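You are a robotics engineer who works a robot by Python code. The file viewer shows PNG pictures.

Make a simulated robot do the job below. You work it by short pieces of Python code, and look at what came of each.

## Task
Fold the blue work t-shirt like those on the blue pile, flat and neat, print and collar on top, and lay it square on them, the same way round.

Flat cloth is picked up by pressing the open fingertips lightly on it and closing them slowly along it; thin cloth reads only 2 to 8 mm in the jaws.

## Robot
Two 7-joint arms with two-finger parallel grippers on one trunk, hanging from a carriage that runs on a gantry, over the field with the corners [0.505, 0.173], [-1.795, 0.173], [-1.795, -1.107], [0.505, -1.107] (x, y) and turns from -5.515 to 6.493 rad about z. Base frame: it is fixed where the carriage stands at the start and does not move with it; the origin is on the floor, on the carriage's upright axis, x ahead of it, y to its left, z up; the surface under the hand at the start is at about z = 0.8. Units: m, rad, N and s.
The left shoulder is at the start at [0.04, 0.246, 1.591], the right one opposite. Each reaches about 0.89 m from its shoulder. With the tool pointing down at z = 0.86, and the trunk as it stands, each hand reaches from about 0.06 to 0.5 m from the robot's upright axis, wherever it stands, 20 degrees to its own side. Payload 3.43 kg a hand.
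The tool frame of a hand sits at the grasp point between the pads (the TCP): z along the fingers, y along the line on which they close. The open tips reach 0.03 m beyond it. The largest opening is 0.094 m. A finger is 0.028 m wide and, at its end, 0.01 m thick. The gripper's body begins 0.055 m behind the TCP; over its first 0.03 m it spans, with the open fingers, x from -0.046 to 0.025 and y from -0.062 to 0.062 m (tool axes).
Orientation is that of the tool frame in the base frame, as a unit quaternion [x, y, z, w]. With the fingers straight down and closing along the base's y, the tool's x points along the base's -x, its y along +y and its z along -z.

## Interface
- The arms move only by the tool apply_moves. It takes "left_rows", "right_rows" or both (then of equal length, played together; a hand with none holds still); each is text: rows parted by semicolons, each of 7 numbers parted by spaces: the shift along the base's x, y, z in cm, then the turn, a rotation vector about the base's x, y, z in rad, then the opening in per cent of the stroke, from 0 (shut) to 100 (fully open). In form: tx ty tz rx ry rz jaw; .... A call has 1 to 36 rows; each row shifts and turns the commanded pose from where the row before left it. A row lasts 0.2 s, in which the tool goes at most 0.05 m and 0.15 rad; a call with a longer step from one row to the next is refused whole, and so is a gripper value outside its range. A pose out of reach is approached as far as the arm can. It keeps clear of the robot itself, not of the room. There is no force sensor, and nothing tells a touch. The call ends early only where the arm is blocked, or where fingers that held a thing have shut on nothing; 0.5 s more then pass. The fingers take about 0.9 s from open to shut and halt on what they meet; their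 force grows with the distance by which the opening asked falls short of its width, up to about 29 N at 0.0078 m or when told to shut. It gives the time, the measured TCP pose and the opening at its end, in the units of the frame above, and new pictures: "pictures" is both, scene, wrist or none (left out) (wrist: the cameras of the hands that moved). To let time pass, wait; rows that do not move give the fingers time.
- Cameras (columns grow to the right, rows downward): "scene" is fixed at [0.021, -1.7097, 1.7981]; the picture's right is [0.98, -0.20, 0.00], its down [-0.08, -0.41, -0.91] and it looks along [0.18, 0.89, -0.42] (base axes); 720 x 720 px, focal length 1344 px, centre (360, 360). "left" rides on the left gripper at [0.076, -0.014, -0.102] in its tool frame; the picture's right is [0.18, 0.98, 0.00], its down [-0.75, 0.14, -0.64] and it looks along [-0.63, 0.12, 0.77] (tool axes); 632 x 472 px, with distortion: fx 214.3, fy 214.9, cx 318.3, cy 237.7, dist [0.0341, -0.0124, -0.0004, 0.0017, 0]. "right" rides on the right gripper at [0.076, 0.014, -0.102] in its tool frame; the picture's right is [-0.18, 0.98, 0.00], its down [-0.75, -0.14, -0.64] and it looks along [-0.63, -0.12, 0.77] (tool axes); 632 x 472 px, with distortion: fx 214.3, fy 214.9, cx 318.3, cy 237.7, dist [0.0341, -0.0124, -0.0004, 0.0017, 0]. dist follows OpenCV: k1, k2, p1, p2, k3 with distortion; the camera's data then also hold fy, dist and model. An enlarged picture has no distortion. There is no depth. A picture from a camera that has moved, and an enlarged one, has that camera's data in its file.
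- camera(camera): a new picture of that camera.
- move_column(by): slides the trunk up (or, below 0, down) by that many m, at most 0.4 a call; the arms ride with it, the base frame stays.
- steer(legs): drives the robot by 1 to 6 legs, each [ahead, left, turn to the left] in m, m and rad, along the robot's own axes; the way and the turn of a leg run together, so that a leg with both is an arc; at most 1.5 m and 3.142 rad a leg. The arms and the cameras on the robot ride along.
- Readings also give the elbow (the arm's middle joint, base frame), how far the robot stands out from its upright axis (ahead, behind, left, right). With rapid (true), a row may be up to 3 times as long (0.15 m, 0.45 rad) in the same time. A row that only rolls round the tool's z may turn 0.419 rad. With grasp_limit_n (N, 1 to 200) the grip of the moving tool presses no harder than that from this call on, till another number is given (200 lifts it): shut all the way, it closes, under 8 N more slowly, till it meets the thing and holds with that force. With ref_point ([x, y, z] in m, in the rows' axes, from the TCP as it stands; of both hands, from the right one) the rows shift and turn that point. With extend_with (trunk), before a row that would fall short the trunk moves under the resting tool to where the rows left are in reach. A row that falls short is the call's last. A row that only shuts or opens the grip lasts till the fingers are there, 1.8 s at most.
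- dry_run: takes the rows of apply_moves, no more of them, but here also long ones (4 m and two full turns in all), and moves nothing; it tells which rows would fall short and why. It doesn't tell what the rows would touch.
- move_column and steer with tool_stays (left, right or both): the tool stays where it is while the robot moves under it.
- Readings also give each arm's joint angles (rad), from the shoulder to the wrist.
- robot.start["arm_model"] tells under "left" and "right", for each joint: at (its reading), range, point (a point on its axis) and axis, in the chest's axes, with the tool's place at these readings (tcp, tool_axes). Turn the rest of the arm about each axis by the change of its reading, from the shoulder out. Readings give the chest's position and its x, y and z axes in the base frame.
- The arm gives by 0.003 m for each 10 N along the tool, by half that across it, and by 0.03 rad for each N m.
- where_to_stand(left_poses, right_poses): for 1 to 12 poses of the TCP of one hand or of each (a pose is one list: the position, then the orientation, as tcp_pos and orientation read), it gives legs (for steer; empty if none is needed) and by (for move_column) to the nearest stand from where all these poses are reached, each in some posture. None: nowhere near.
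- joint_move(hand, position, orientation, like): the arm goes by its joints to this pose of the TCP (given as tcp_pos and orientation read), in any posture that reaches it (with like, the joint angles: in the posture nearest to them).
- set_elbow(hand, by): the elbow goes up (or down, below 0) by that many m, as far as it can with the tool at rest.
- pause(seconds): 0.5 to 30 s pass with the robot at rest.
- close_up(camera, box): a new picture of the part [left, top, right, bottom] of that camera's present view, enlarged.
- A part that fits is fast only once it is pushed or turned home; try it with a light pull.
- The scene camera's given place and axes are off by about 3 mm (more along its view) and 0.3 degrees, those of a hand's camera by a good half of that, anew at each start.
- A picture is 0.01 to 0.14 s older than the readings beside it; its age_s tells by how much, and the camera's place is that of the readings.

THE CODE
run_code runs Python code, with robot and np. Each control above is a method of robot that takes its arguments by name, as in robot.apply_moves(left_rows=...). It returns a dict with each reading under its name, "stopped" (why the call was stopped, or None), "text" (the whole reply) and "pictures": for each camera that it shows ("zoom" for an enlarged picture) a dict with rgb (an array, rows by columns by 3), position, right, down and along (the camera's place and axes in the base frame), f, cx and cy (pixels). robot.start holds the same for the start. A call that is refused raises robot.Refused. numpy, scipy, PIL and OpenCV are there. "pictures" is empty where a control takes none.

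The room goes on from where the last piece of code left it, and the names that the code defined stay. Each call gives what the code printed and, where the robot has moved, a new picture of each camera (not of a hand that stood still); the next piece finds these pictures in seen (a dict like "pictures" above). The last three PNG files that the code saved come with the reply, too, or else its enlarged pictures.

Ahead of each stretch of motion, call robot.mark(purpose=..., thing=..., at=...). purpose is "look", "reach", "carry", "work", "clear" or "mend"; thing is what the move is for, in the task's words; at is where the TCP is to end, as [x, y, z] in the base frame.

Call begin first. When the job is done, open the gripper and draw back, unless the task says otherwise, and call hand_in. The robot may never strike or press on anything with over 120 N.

Request:
begin()

```text
The code runs in /workdir/runs/start0.
clock: 0.0
left_tcp_pos: [0.4625, 0.3958, 1.1285]
left_orientation: [0.0, 1.0, 0.0, 0.0]
left_opening: 0.0939
left_joint angles: [0.159, 0.14, 0.178, 1.618, 0.445, -1.824, -0.632]
left_elbow: [0.123, 0.299, 1.265]
right_tcp_pos: [0.548, -0.1427, 1.047]
right_orientation: [0.0, 1.0, 0.0, 0.0]
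right_opening: 0.0939
right_joint angles: [0.389, -0.079, -0.188, 1.112, 0.019, -1.51, 0.185]
right_elbow: [0.197, -0.214, 1.291]
trunk travel left (down, up): [-0.744, 0.037]
robot x, y, heading: [0.0015, 0.001, 0.0]
stands out: [0.59, 0.09, 0.46, 0.31]
chest position: [-0.0, -0.0, 1.5909]
chest axes: [[1.0, 0.0, 0.0], [0.0, 1.0, 0.0], [0.0, 0.0, 1.0]]
at 0 s; pictures: scene, right, left
```

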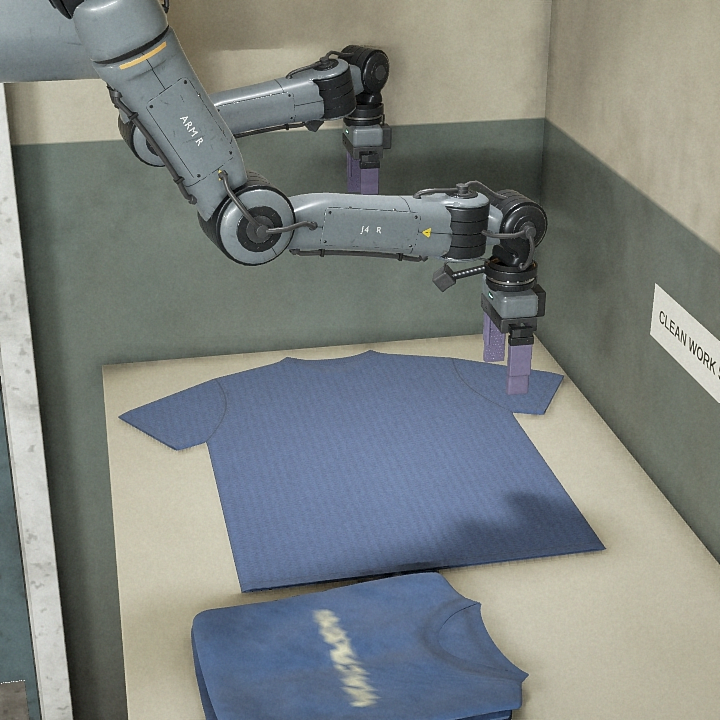

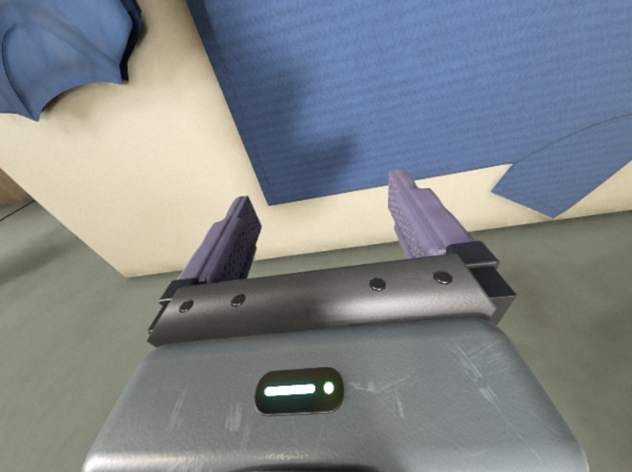

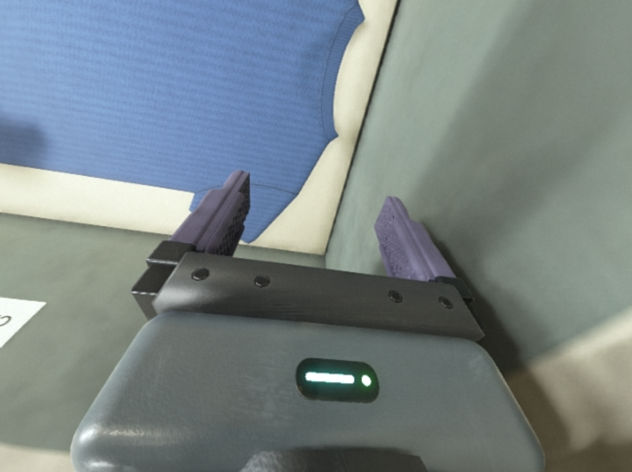

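```python
import numpy as np, cv2, json
from PIL import Image
print(robot.start.keys())
for k,v in robot.start['pictures'].items():
    print(k,{a:(b if a!='rgb' else b.shape) for a,b in v.items()})
print(robot.start['arm_model'])
r=robot.close_up(camera='scene',box=[160,520,560,720])
z=r['pictures']['zoom']; print({a:(b if a!='rgb' else b.shape) for a,b in z.items()})
r=robot.close_up(camera='scene',box=[90,300,630,620])
```

```text
dict_keys(['stopped', 'text', 'clock', 'left_tcp_pos', 'left_orientation', 'left_opening', 'left_joint angles', 'left_elbow', 'right_tcp_pos', 'right_orientation', 'right_opening', 'right_joint angles', 'right_elbow', 'trunk travel left (down, up)', 'robot x, y, heading', 'stands out', 'chest position', 'chest axes', 'pictures', 'arm_model'])
scene {'position': array([ 0.021 , -1.7097,  1.7981]), 'right': array([ 0.9799, -0.1995,  0.    ]), 'down': array([-0.0831, -0.408 , -0.9092]), 'along': array([ 0.1814,  0.8909, -0.4163]), 'f': 1343.5, 'cx': 360.0, 'cy': 360.0, 'age_s': 0.084, 'rgb': (720, 720, 3)}
right {'position': array([ 0.4708, -0.1284,  1.1491]), 'right': array([ 1.847e-01,  9.829e-01, -7.000e-04]), 'down': array([ 0.7536, -0.1411,  0.642 ]), 'along': array([ 0.6309, -0.1191, -0.7667]), 'f': 214.3, 'cx': 318.3, 'cy': 237.7, 'fy': 214.9, 'dist': array([ 0.0341, -0.0124, -0.0004,  0.0017,  0.    ]), 'model': 'radial', 'age_s': 0.045, 'rgb': (472, 632, 3)}
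left {'position': array([0.3859, 0.3818, 1.2316]), 'right': array([-1.838e-01,  9.830e-01, -3.000e-04]), 'down': array([0.7534, 0.1411, 0.6422]), 'along': array([ 0.6313,  0.1179, -0.7665]), 'f': 214.3, 'cx': 318.3, 'cy': 237.7, 'fy': 214.9, 'dist': array([ 0.0341, -0.0124, -0.0004,  0.0017,  0.    ]), 'model': 'radial', 'age_s': 0.021, 'rgb': (472, 632, 3)}
{'left': {'at': [0.15935, 0.1398, 0.17785, 1.6174, 0.44471, -1.82352, -0.63163], 'range': [[-1.15192, 2.96706], [-0.40143, 2.56563], [-2.56563, 2.56563], [0.03491, 2.51327], [-1.46608, 1.46608], [-2.00713, 2.00713], [-3.00197, 3.00197]], 'point': [[0.04, 0.1732, 0.0], [0.04, 0.2462, 0.0], [0.056, 0.2603, -0.0994], [0.1235, 0.2989, -0.3256], [0.4014, 0.3512, -0.2919], [0.4625, 0.3959, -0.2724], [0.4625, 0.3958, -0.3274]], 'axis': [[0.0, -1.0, 0.0], [0.9873, 0.0, 0.1586], [-0.1571, -0.1393, 0.9777], [0.1965, -0.9746, -0.1073], [-0.202, -0.1474, 0.9682], [0.5902, -0.8073, 0.0003], [-0.0002, 0.0002, 1.0]], 'slides': [False, False, False, False, False, False, False], 'tcp': [0.4625, 0.3958, -0.4624], 'tool_axes': [[-1.0, 0.0003, -0.0002], [0.0003, 1.0, -0.0002], [0.0002, -0.0002, -1.0]]}, 'right': {'at': [0.38973, -0.07889, -0.18762, 1.11177, 0.01937, -1.50919, 0.18431], 'range': [[-1.15192, 2.96706], [-0.40143, 2.56563], [-2.56563, 2.56563], [0.03491, 2.51327], [-1.46608, 1.46608], [-2.00713, 2.00713], [-3.00197, 3.00197]], 'point': [[0.04, -0.1732, 0.0], [0.04, -0.2462, 0.0], [0.0785, -0.2382, -0.0937], [0.1966, -0.2136, -0.3003], [0.4713, -0.1569, -0.349], [0.548, -0.1427, -0.3538], [0.548, -0.1427, -0.4088]], 'axis': [[0.0, -1.0, 0.0], [-0.925, 0.0, -0.3799], [0.3787, 0.0789, -0.9221], [0.202, -0.9794, -0.0008], [-0.0607, -0.0117, -0.9981], [0.183, -0.9831, 0.0004], [-0.0002, -0.0004, -1.0]], 'slides': [False, False,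 False, False, False, False, False], 'tcp': [0.548, -0.1427, -0.5438], 'tool_axes': [[-1.0, 0.0003, 0.0002], [0.0003, 1.0, -0.0004], [-0.0002, -0.0004, -1.0]]}}
{'position': array([ 0.021 , -1.7097,  1.7981]), 'right': array([ 0.9799, -0.1995,  0.    ]), 'down': array([-0.0831, -0.408 , -0.9092]), 'along': array([ 0.1814,  0.8909, -0.4163]), 'f': 2418.4, 'cx': 360.0, 'cy': 72.0, 'age_s': 0.084, 'rgb': (720, 720, 3)}
at 0 s; pictures: 002_zoom.png, 003_zoom.png
```

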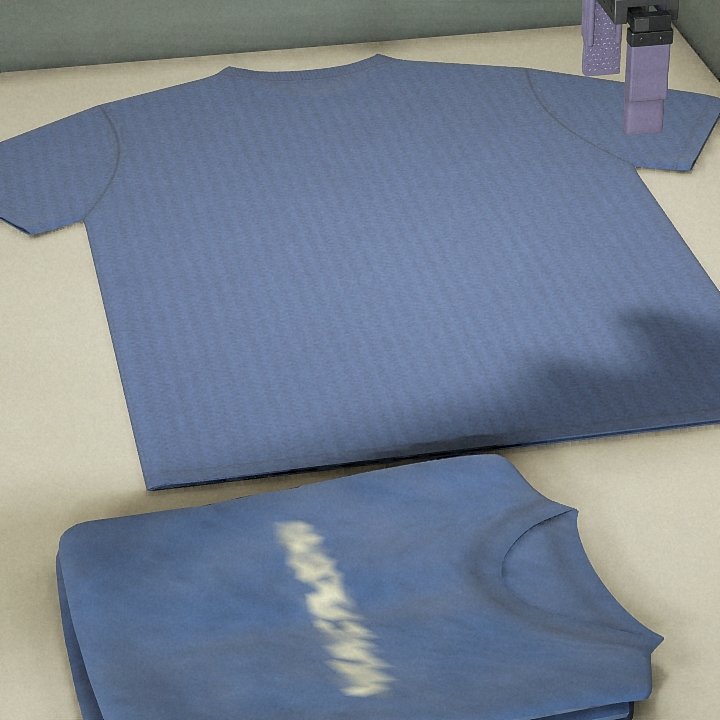

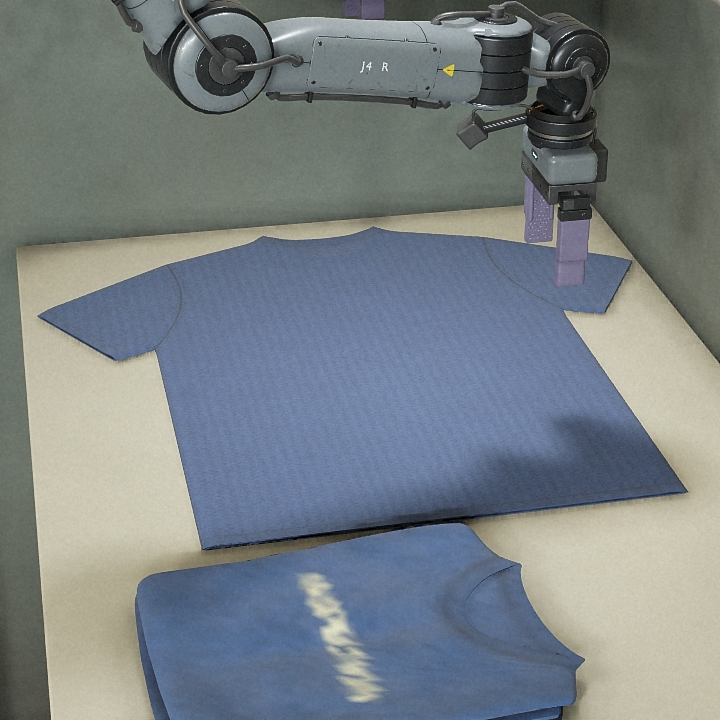

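```python
def ray(c,u,v):
    if 'dist' in c and c.get('dist') is not None:
        K=np.array([[c['f'],0,c['cx']],[0,c.get('fy',c['f']),c['cy']],[0,0,1]])
        p=cv2.undistortPoints(np.array([[[u,v]]],float),K,np.array(c['dist'],float))[0,0]
    else:
        p=((u-c['cx'])/c['f'],(v-c['cy'])/c['f'])
    d=np.array(c['along'])+p[0]*np.array(c['right'])+p[1]*np.array(c['down'])
    return np.array(c['position']),d/np.linalg.norm(d)
def onz(c,u,v,z=0.8):
    o,d=ray(c,u,v); return o+d*(z-o[2])/d[2]
def proj(c,P):
    P=np.asarray(P,float); q=P-np.array(c['position'])
    Z=q@np.array(c['along']); x=q@np.array(c['right'])/Z; y=q@np.array(c['down'])/Z
    bad=Z<=0.01
    if c.get('dist') is not None:
        k1,k2,p1,p2,k3=c['dist']; r2=x*x+y*y
        bad=bad|(r2>3.6)
        f=1+k1*r2+k2*r2*r2+k3*r2**3
        x,y=x*f+2*p1*x*y+p2*(r2+2*x*x), y*f+p1*(r2+2*y*y)+2*p2*x*y
    u=c['cx']+c['f']*x; v=c['cy']+c.get('fy',c['f'])*y
    return np.where(bad,-1e4,u),np.where(bad,-1e4,v)
def tri(obs):
    A=np.zeros((3,3));b=np.zeros(3)
    for c,u,v in obs:
        o,d=ray(c,u,v);M=np.eye(3)-np.outer(d,d);A+=M;b+=M@o
    P=np.linalg.solve(A,b)
    return P,[float(np.linalg.norm(np.cross(P-ray(c,u,v)[0],ray(c,u,v)[1]))) for c,u,v in obs]
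def top(c,name=None,z=0.8,x=(-0.1,0.9),y=(-0.75,0.65),s=700,grid=0.1):
    # image: right=+x, up=+y
    xs=np.arange(x[0],x[1],1/s); ys=np.arange(y[1],y[0],-1/s)
    X,Y=np.meshgrid(xs,ys); P=np.stack([X,Y,np.full_like(X,z)],-1)
    u,v=proj(c,P)
    im=cv2.remap(np.ascontiguousarray(c['rgb']),u.astype(np.float32),v.astype(np.float32),cv2.INTER_CUBIC)
    im=np.ascontiguousarray(im)
    if grid:
        ov=im.copy()
        for gx in np.arange(np.ceil(x[0]/grid)*grid,x[1],grid):
            px=int(round((gx-x[0])*s)); cv2.line(ov,(px,0),(px,im.shape[0]),(255,255,0),1); cv2.putText(im,'%.2f'%gx,(px+2,12),0,0.4,(255,0,0),1);cv2.putText(ov,'%.2f'%gx,(px+2,12),0,0.4,(255,0,0),1)
        for gy in np.arange(np.ceil(y[0]/grid)*grid,y[1],grid):
            py=int(round((y[1]-gy)*s)); cv2.line(ov,(0,py),(im.shape[1],py),(255,255,0),1); cv2.putText(im,'%.2f'%gy,(2,py-2),0,0.4,(255,0,0),1);cv2.putText(ov,'%.2f'%gy,(2,py-2),0,0.4,(255,0,0),1)
        im=cv2.addWeighted(im,0.7,ov,0.3,0)
    if name: Image.fromarray(im).save(name)
    return im
S0=robot.start['pictures']
top(S0['scene'],'t1.png');top(S0['right'],'t2.png');top(S0['left'],'t3.png')
print(tri([(S0['scene'],605.5,548.5),(S0['right'],270,205.5)]))
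print(tri([(S0['scene'],564,375.5),(S0['right'],554,218),(S0['left'],248,243)]))
print(tri([(S0['scene'],545,414),(S0['right'],492,191)]))
print('collar',tri([(S0['scene'],481,603),(S0['right'],127,83)]),tri([(S0['scene'],529,675),(S0['right'],37,121)]))
```

```text
(array([ 0.65868357, -0.25497983,  0.80629335]), [0.0013534091376201387, 0.0013534091376201335])
(array([0.7849212 , 0.26741727, 0.80905964]), [0.0039511906557912905, 0.004723016098754888, 0.0016576435190891515])
(array([0.69889577, 0.12629333, 0.81617142]), [0.0006448822775818159, 0.0006448822775820236])
collar (array([ 0.4518473 , -0.36508944,  0.82082973]), [0.002332873693352555, 0.0023328736933524562]) (array([ 0.46539314, -0.5157852 ,  0.82239166]), [0.00223170224885441, 0.0022317022488543797])
at 0 s; pictures: t1.png, t2.png, t3.png
```

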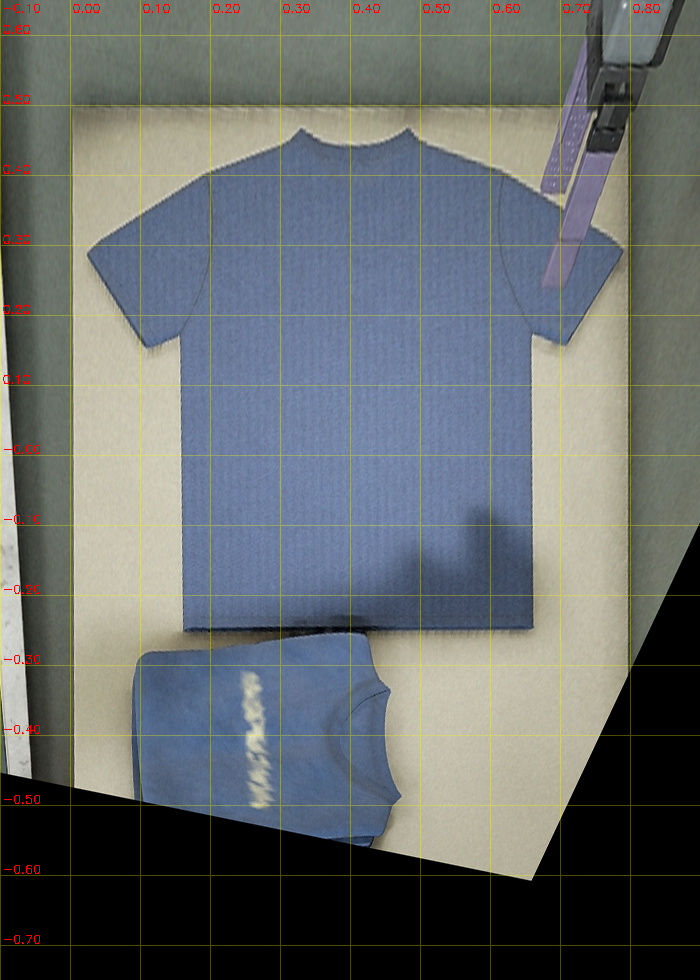

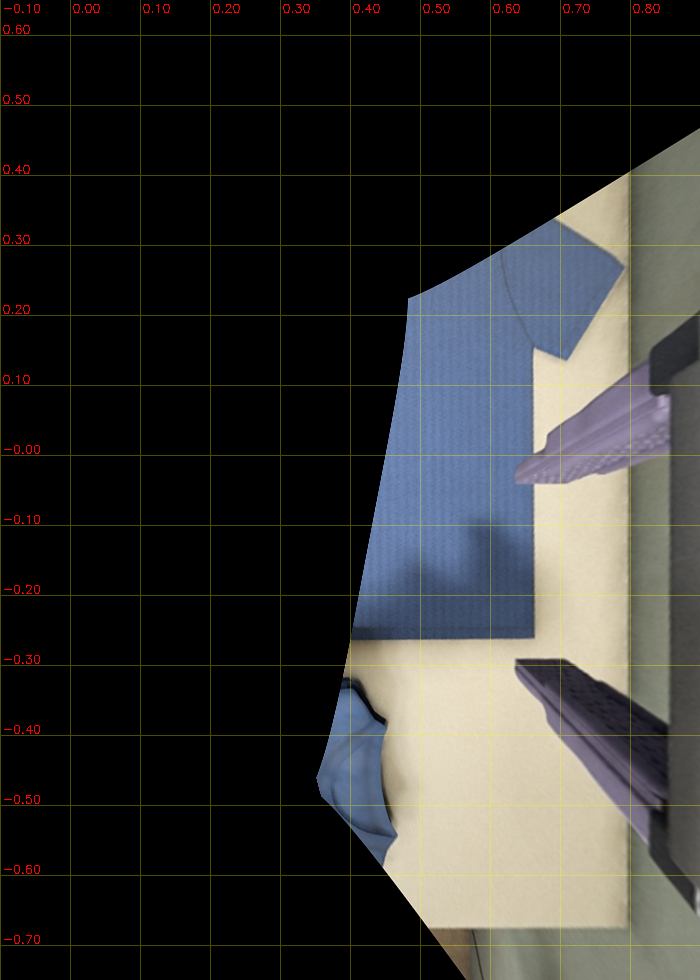

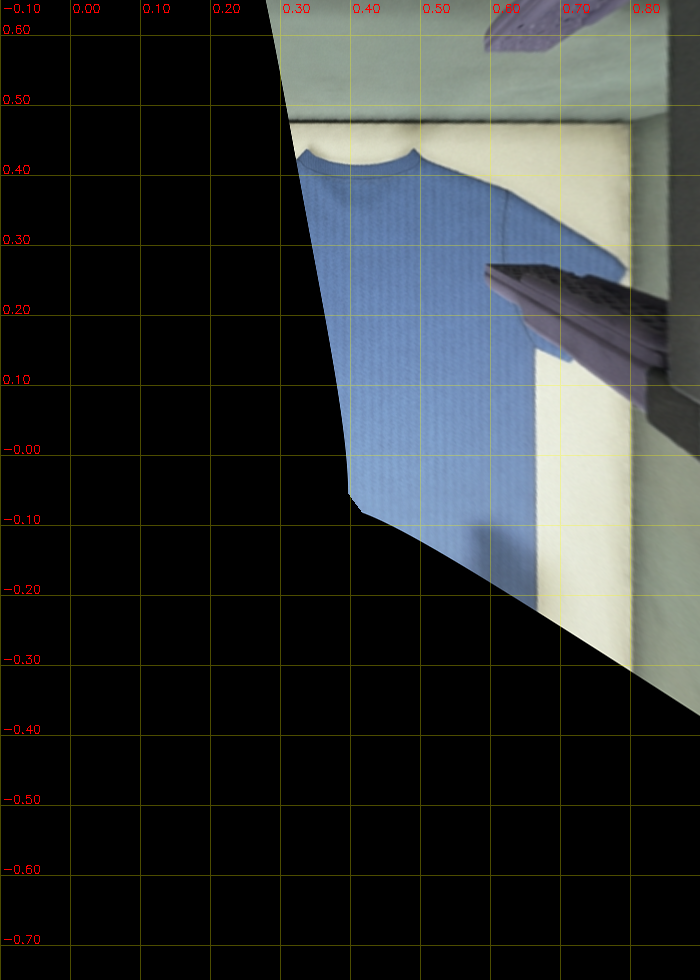

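```python
Z1=robot.close_up(camera='right',box=[460,120,600,260])['pictures']['zoom']
Z2=robot.close_up(camera='left',box=[170,150,350,330])['pictures']['zoom']
Z3=robot.close_up(camera='right',box=[0,0,160,160])['pictures']['zoom']
```

```text
at 0 s; pictures: 004_zoom.png, 005_zoom.png, 006_zoom.png
```

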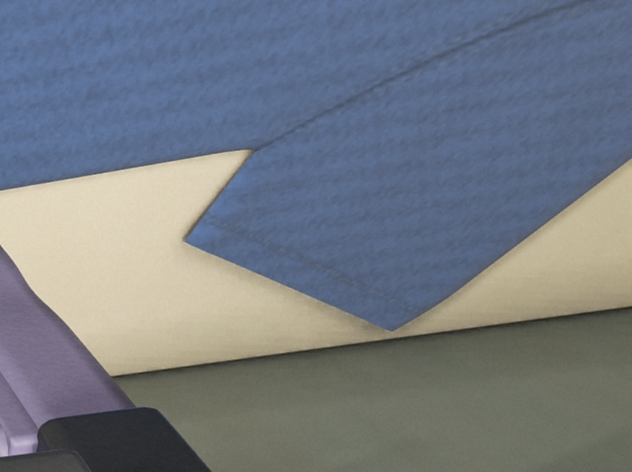

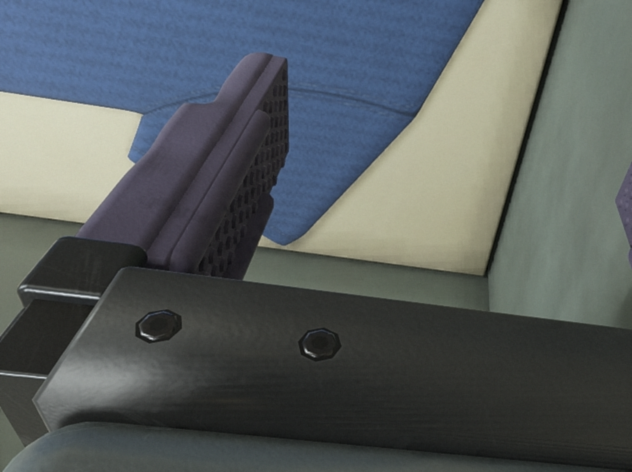

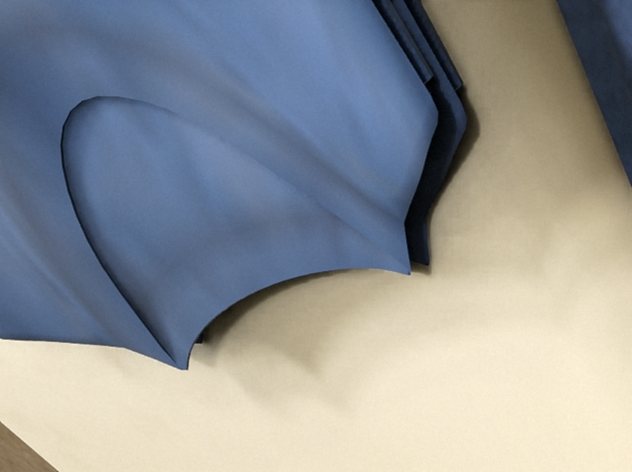

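```python
print('armpit',tri([(Z1,253,150),(Z2,142,114)]))
print('cuff low',tri([(Z1,184,240),(Z2,128,158)]))
print('cuff tip',tri([(Z1,392,331),(Z2,283,245)]))
print('wall corner',onz(Z2,485,275),onz(Z2,560,5),onz(Z2,0,213),onz(Z1,110,376),onz(Z1,630,308))
Z4=robot.close_up(camera='scene',box=[400,560,560,720])['pictures']['zoom']
Z5=robot.close_up(camera='scene',box=[170,560,330,720])['pictures']['zoom']
Z6=robot.close_up(camera='scene',box=[100,340,260,500])['pictures']['zoom']
```

```text
armpit (array([0.66457932, 0.15325387, 0.80042721]), [0.0011085564505438582, 0.0011085564505438057])
cuff low (array([0.71004551, 0.13461124, 0.8024185 ]), [0.0022103420907388285, 0.0022103420907388007])
cuff tip (array([0.79160981, 0.26774742, 0.80277839]), [0.0008230396730723717, 0.0008230396730722069])
wall corner [0.79930573 0.47685613 0.8       ] [0.51393745 0.47494618 0.8       ] [ 0.80359639 -0.0014448   0.8       ] [0.79827173 0.11976723 0.8       ] [0.80023137 0.39328474 0.8       ]
at 0 s; pictures: 007_zoom.png, 008_zoom.png, 009_zoom.png
```

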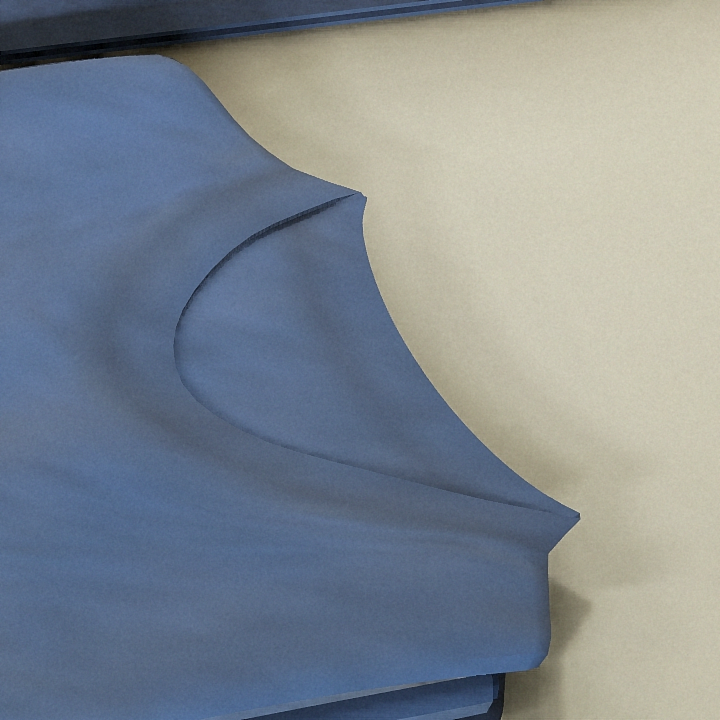

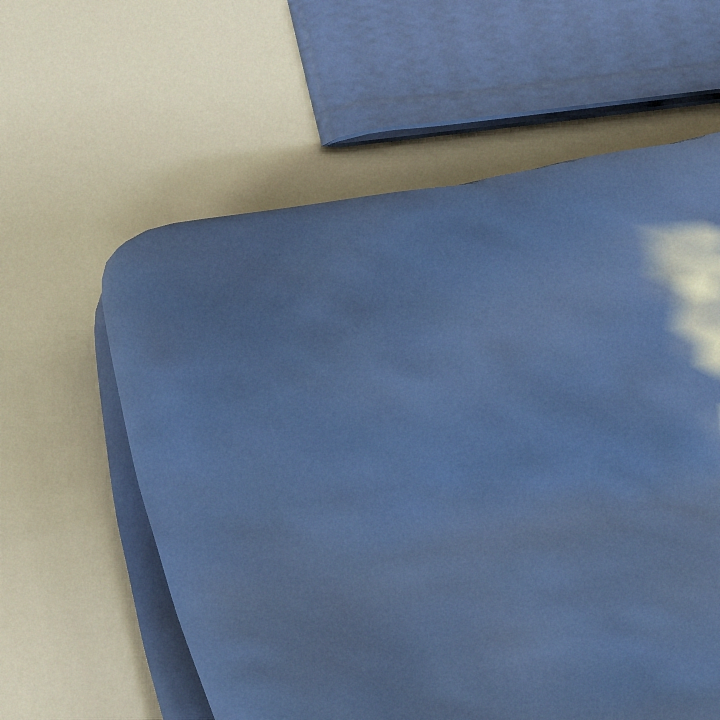

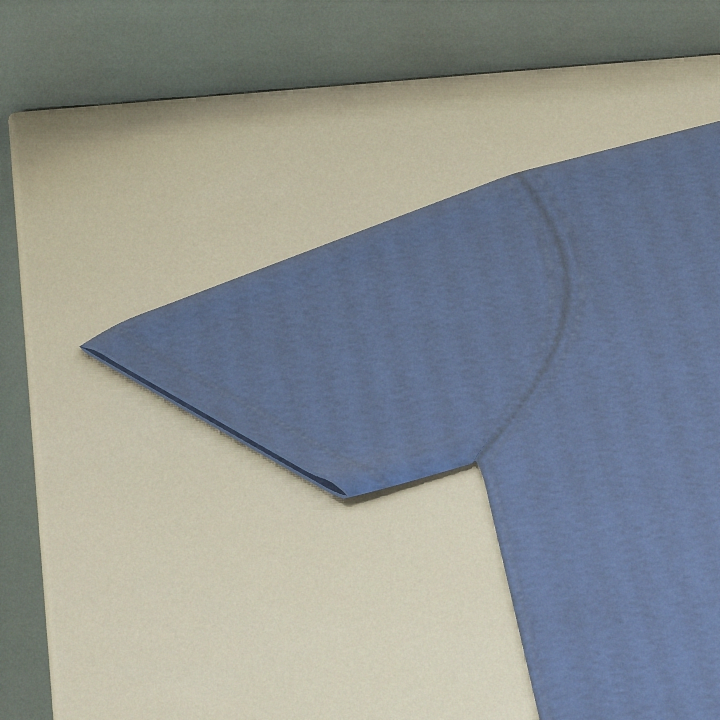

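```python
Z7=robot.close_up(camera='scene',box=[460,310,580,430])['pictures']['zoom']
Z8=robot.close_up(camera='scene',box=[270,300,390,420])['pictures']['zoom']
Z9=robot.close_up(camera='scene',box=[520,490,640,610])['pictures']['zoom']
```

```text
at 0 s; pictures: 010_zoom.png, 011_zoom.png, 012_zoom.png
```

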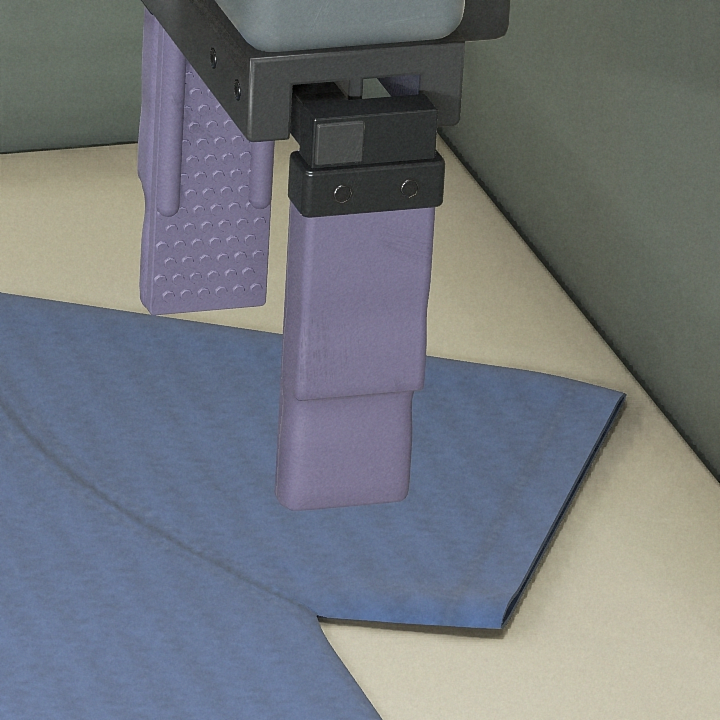

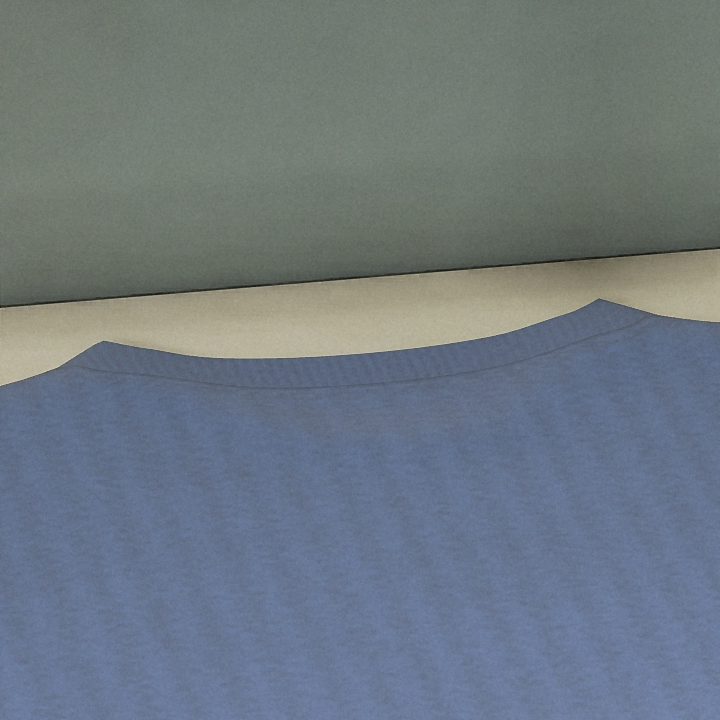

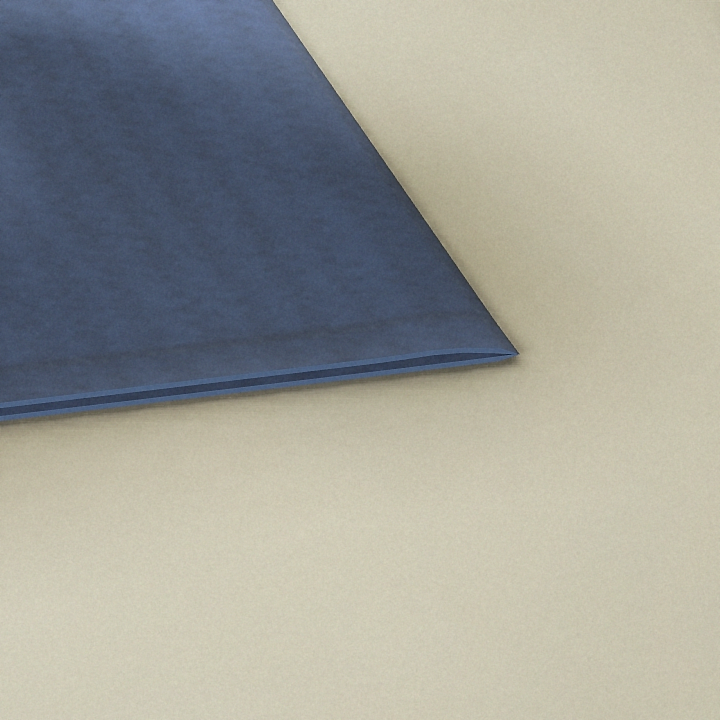

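```python
Z10=robot.close_up(camera='right',box=[220,160,326,240])['pictures']['zoom']
Z11=robot.close_up(camera='left',box=[250,0,450,160])['pictures']['zoom']
```

```text
at 0 s; pictures: 013_zoom.png, 014_zoom.png
```

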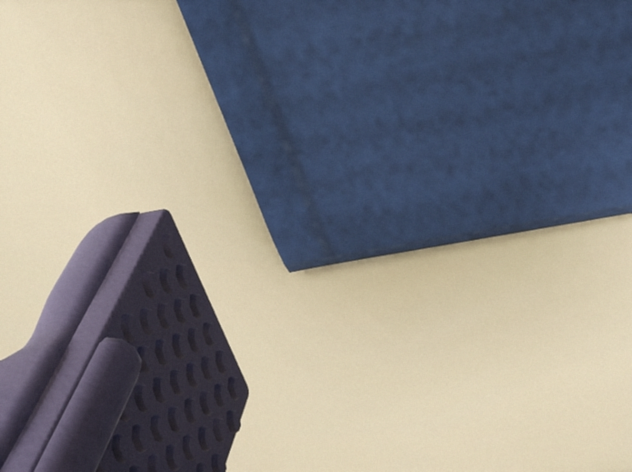

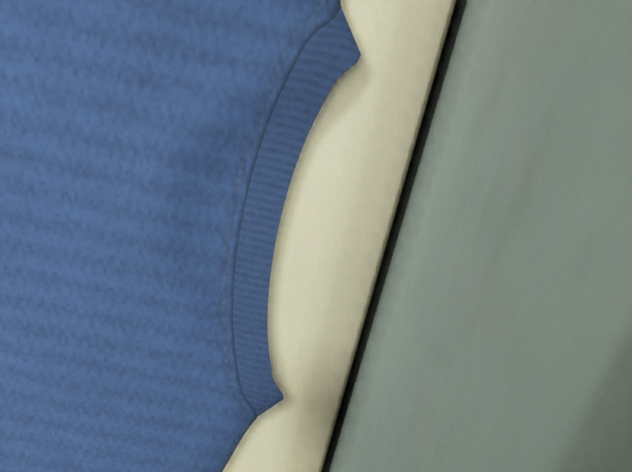

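```python
from scipy.spatial.transform import Rotation as Rot
from scipy.optimize import least_squares
pairs=[((Z7,317,617),np.array([0.6646,0.1533,0.802])),((Z7,502,628),np.array([0.710,0.1346,0.803])),((Z7,626,394),np.array([0.7916,0.2677,0.803])),
((Z9,519,354),onz(Z10,289,271,0.802)),((Z8,104,341),onz(Z11,361,57,0.804)),((Z8,600,299),onz(Z11,283,399,0.804)),
((Z7,152,314),np.array([0.548-0.014,-0.1427+0.047,1.017])),((Z7,266,304),np.array([0.548+0.014,-0.1427+0.047,1.017]))]
def fixc(c,p):
    R=Rot.from_rotvec(p[:3]).as_matrix(); d=dict(c)
    for k in('right','down','along'): d[k]=R@np.array(c[k])
    d['position']=np.array(c['position'])+p[3:6]; return d
def res(p):
    out=[]
    for (c,u,v),P in pairs:
        uu,vv=proj(fixc(c,p),P); out+=[(uu-u)/c['f']*2/0.0015,(vv-v)/c['f']*2/0.0015]
    return np.r_[out,p[:3]/0.005,p[3:]/0.003]
sol=least_squares(res,np.zeros(6)); SC=sol.x; print(SC,np.round(sol.fun,1))
sc=lambda c:fixc(c,SC)
for n,(c,u,v) in dict(hemN=(Z5,323,146),hemF=(Z9,519,354),armN=(Z6,477,463),cufflowN=(Z6,346,497),cufftipN=(Z6,80,347),shN=(Z6,520,173),colN=(Z8,104,341),colF=(Z8,600,299),tablecorner=(Z6,10,113)).items():
    print(n,onz(sc(c),u,v,0.803).round(4))
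print('pile collar +y',tri([(sc(Z4),366,198),(Z3,410,274)]))
print('pile collar -y',tri([(sc(Z4),580,516),(Z3,187,369)]))
print('pile neck front',tri([(sc(Z4),176,350),(Z3,88,99)]))
print('pile collar base +y',tri([(sc(Z4),293,169),(Z3,405,222)]))
print('pile shoulder +y',tri([(sc(Z4),180,62),(Z3,438,116)]))
top(sc(S0['scene']),'t1.png',z=0.803)
top(sc(S0['scene']),'t2.png',z=0.835,x=(0,0.6),y=(-0.7,-0.2),s=1400,grid=0.05)
```

```text
[-0.00240514  0.00056551 -0.00521104 -0.00023247  0.00252855 -0.00141444] [ 0.3 -0.2 -0.2 -0.  -0.9  0.1 -1.2 -0.8  0.4  0.4  1.6  0.  -0.2  0.4
  0.3  0.3 -0.5  0.1 -1.  -0.1  0.8 -0.5]
hemN [ 0.1672 -0.264   0.803 ]
hemF [ 0.6634 -0.2634  0.803 ]
armN [0.1638 0.1503 0.803 ]
cufflowN [0.1173 0.135  0.803 ]
cufftipN [0.0331 0.2675 0.803 ]
shN [0.2038 0.38   0.803 ]
colN [0.3383 0.4429 0.803 ]
colF [0.4884 0.4423 0.803 ]
tablecorner [0.0153 0.4749 0.803 ]
pile collar +y (array([ 0.45383305, -0.37433124,  0.81974432]), [3.7244600309581244e-05, 3.724460030965187e-05])
pile collar -y (array([ 0.46796213, -0.51893338,  0.81906904]), [1.2861816817137732e-05, 1.2861816817177812e-05])
pile neck front (array([ 0.38090947, -0.44662656,  0.83169949]), [0.0009434638124040639, 0.0009434638124040598])
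pile collar base +y (array([ 0.43679992, -0.36025867,  0.82222789]), [5.10597455715697e-05, 5.1059745571669365e-05])
pile shoulder +y (array([ 0.41351476, -0.31602535,  0.83197712]), [0.00218396416200087, 0.0021839641620008186])
at 0 s; pictures: t1.png, t2.png
```

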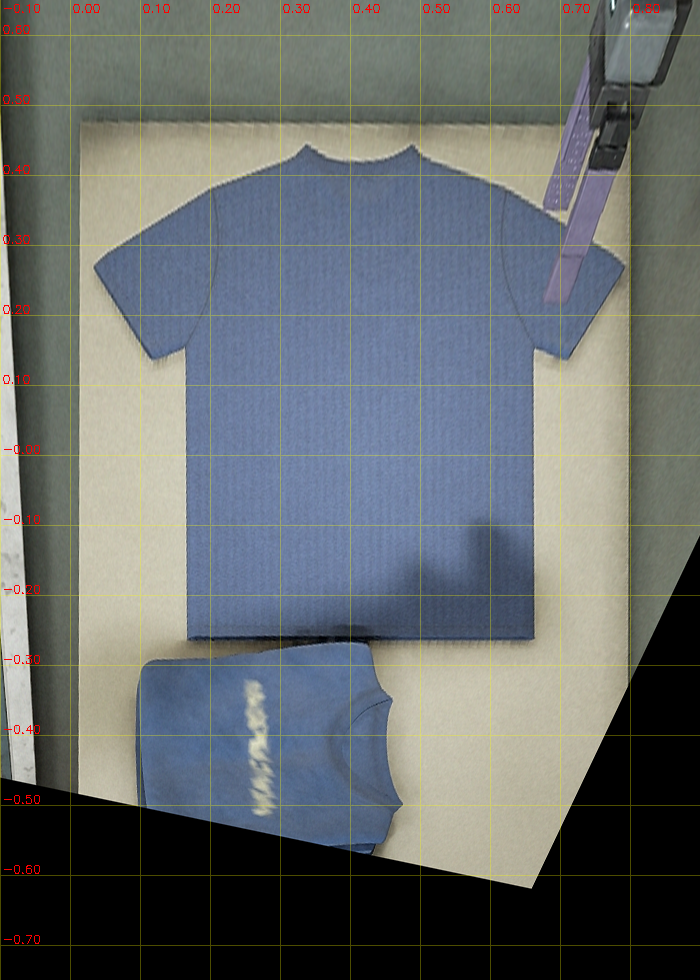

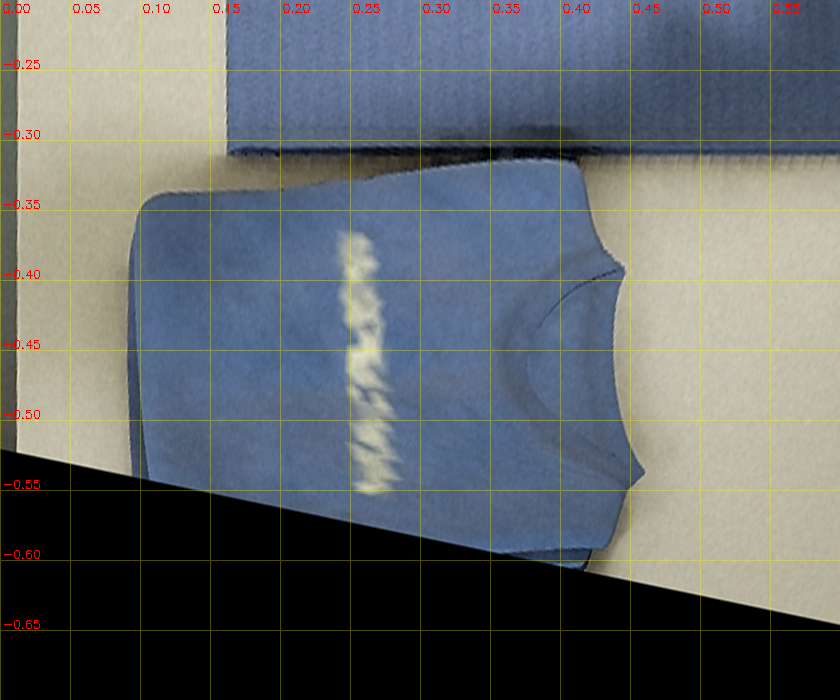

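```python
Za=robot.close_up(camera='scene',box=[400,180,620,400])['pictures']['zoom']
im=Za['rgb'].copy()
t=np.array([0.548,-0.1427,1.047])
def box(c,im,lo,hi,col):
    import itertools
    pts=[np.array(p) for p in itertools.product(*zip(lo,hi))]
    for a in pts:
        for b in pts:
            if (a!=b).sum()==1:
                u1,v1=proj(c,a);u2,v2=proj(c,b);cv2.line(im,(int(u1),int(v1)),(int(u2),int(v2)),col,1)
box(sc(Za),im,t+[-0.025,-0.062,0.055],t+[0.046,0.062,0.085],(255,0,0))
Image.fromarray(im).save('g1.png')
Zb=robot.close_up(camera='scene',box=[300,40,460,200])['pictures']['zoom']
Image.fromarray(Zb['rgb']).save('g2.png')
Zc=robot.close_up(camera='scene',box=[540,260,720,440])['pictures']['zoom']
Image.fromarray(Zc['rgb']).save('g3.png')
```

```text
at 0 s; pictures: g1.png, g2.png, g3.png
```

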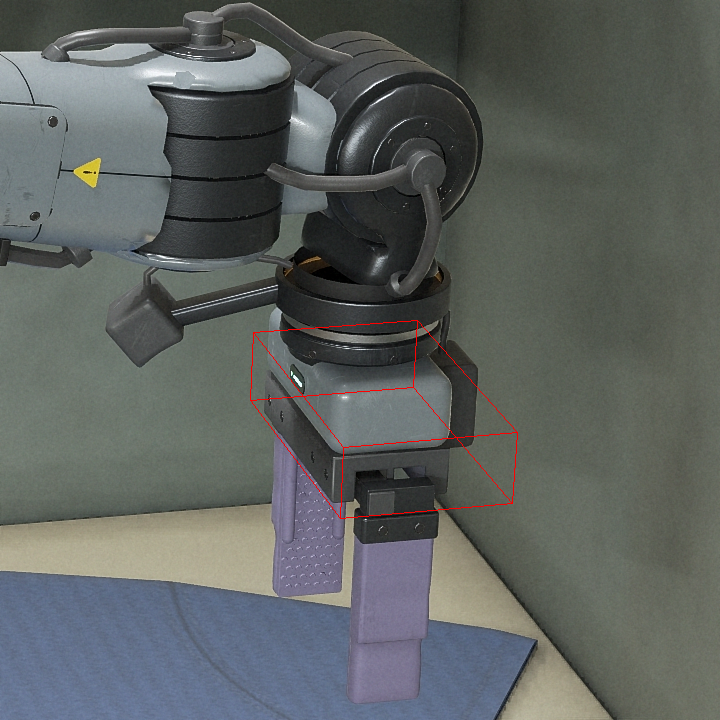

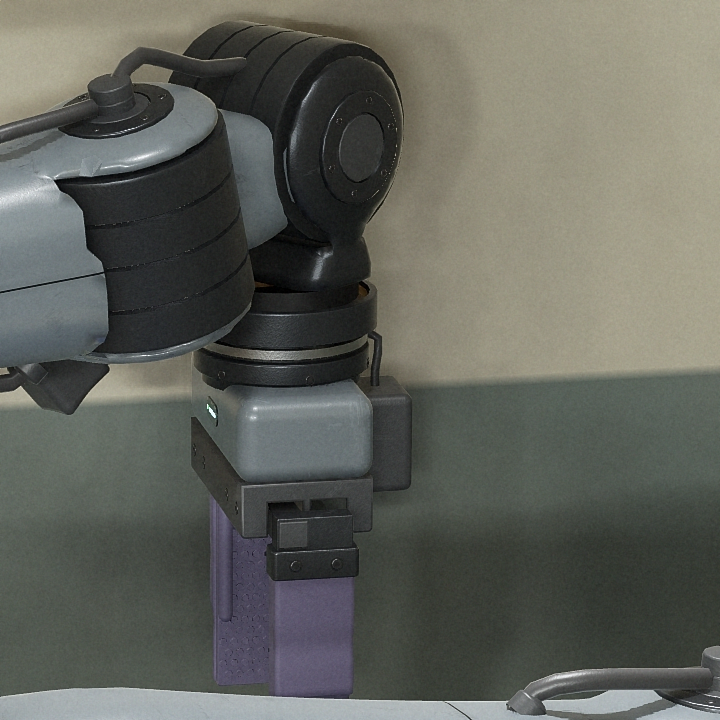

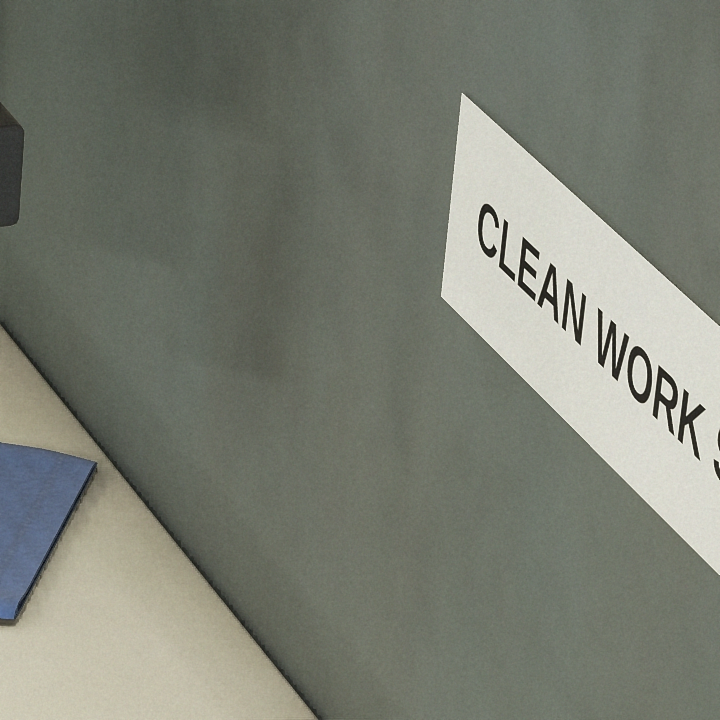

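```python
print('sign',tri([(sc(Zc),442,297),(S0['left'],46,302)]))
RD=Rot.from_quat([0,1,0,0])
def ori(yaw,tilt=0,pitch=0):
    # yaw about base z (deg); tilt about tool x; pitch about tool y
    return Rot.from_euler('z',yaw,degrees=True)*RD*Rot.from_euler('x',tilt,degrees=True)*Rot.from_euler('y',pitch,degrees=True)
def tcp_of(tip,R): return np.asarray(tip,float)-0.03*R.apply([0,0,1])
def tip_of(p,R): return np.asarray(p,float)+0.03*R.apply([0,0,1])
CMD={}
def sync(r,jaws=None):
    for h in('left','right'):
        j=CMD[h][2] if h in CMD else 100
        CMD[h]=(np.array(r[h+'_tcp_pos'],float),Rot.from_quat(r[h+'_orientation']),j)
sync(robot.start)
def mkrows(start,poses):
    p,R,j=start; out=[]
    for q,Q,k in poses:
        d=(np.asarray(q)-p)*100; w=(Q*R.inv()).as_rotvec()
        out.append('%.3f %.3f %.3f %.5f %.5f %.5f %.1f'%(*d,*w,k)); p,R=np.asarray(q,float),Q
    return '; '.join(out)
def steps(start,poses):
    p,R,j=start; a=b=0
    for q,Q,k in poses:
        a=max(a,np.linalg.norm(np.asarray(q)-p)); b=max(b,(Q*R.inv()).magnitude()); p,R=np.asarray(q),Q
    return round(a,4),round(b,3)
def show(r):
    print('stopped:',r.get('stopped'),'clock',r.get('clock'))
    for h in('left','right'):
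        p=np.array(r[h+'_tcp_pos']);R=Rot.from_quat(r[h+'_orientation'])
        print(h,p,'err mm',((p-CMD[h][0])*1000).round(1),'rot err',round((R*CMD[h][1].inv()).magnitude(),3),'open',r[h+'_opening'],'elbow',r[h+'_elbow'],'q',r[h+'_joint angles'])
    print('robot',r['robot x, y, heading'],'chest',r['chest position'],'out',r['stands out'])
def go(left=None,right=None,dry=False,**kw):
    a={}
    if left is not None: a['left_rows']=mkrows(CMD['left'],left)
    if right is not None: a['right_rows']=mkrows(CMD['right'],right)
    if dry:
        print([steps(CMD[h],x) for h,x in(('left',left),('right',right)) if x is not None])
        r=robot.dry_run(**a); print(r['text']); return r
    r=robot.apply_moves(**a,**kw)
    if left is not None: CMD['left']=(np.asarray(left[-1][0],float),left[-1][1],left[-1][2])
    if right is not None: CMD['right']=(np.asarray(right[-1][0],float),right[-1][1],right[-1][2])
    show(r); global LAST; LAST=r
    return r
def ease(n,a=0.25):
    # trapezoid speed profile, n samples in (0,1]
    t=np.linspace(0,1,2001); v=np.minimum(1,np.minimum(t/a,(1-t)/a)+0.08); s=np.cumsum(v); s=(s-s[0])/(s[-1]-s[0])
    return np.interp(np.arange(1,n+1)/n,t,s)
def bez(pts,s):
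    pts=[np.asarray(p,float) for p in pts]
    while len(pts)>1: pts=[a+(b-a)*s for a,b in zip(pts[:-1],pts[1:])]
    return pts[0]
def slerp(R0,R1,s): return Rot.from_rotvec((R1*R0.inv()).as_rotvec()*s)*R0
def P7(p,R): return [float(x) for x in np.r_[p,R.as_quat()]]
for n,R in(('L',ori(-121.4)),('Lend',ori(-58.6,40)),('R',ori(90)),('Rend',ori(90,-40))): print(n,R.as_matrix().T.round(2).tolist())
L=[P7([0.729,0.214,0.83],ori(-121.4)),P7([0.55,0.22,0.97],ori(-90)),P7(tcp_of([0.41,0.23,0.825],ori(-58.6,-40)),ori(-58.6,-40))]
Rr=[P7([0.64,-0.244,0.83],ori(90)),P7([0.55,-0.244,0.90],ori(90)),P7(tcp_of([0.49,-0.244,0.825],ori(90,40)),ori(90,40))]
print(robot.where_to_stand(left_poses=L,right_poses=Rr)['text'])
```

```text
sign (array([ 0.80485568, -0.03212037,  1.00848405]), [4.220898044926692e-05, 4.220898044950407e-05])
L [[0.52, 0.85, 0.0], [0.85, -0.52, 0.0], [0.0, 0.0, -1.0]]
Lend [[-0.52, 0.85, 0.0], [0.65, 0.4, -0.64], [-0.55, -0.33, -0.77]]
R [[-0.0, -1.0, -0.0], [-1.0, 0.0, 0.0], [0.0, 0.0, -1.0]]
Rend [[-0.0, -1.0, -0.0], [-0.77, 0.0, 0.64], [-0.64, 0.0, -0.77]]
legs: [[0.225, 0.0, 0.0]]
by: -0.3
at 0 s; pictures: scene
```

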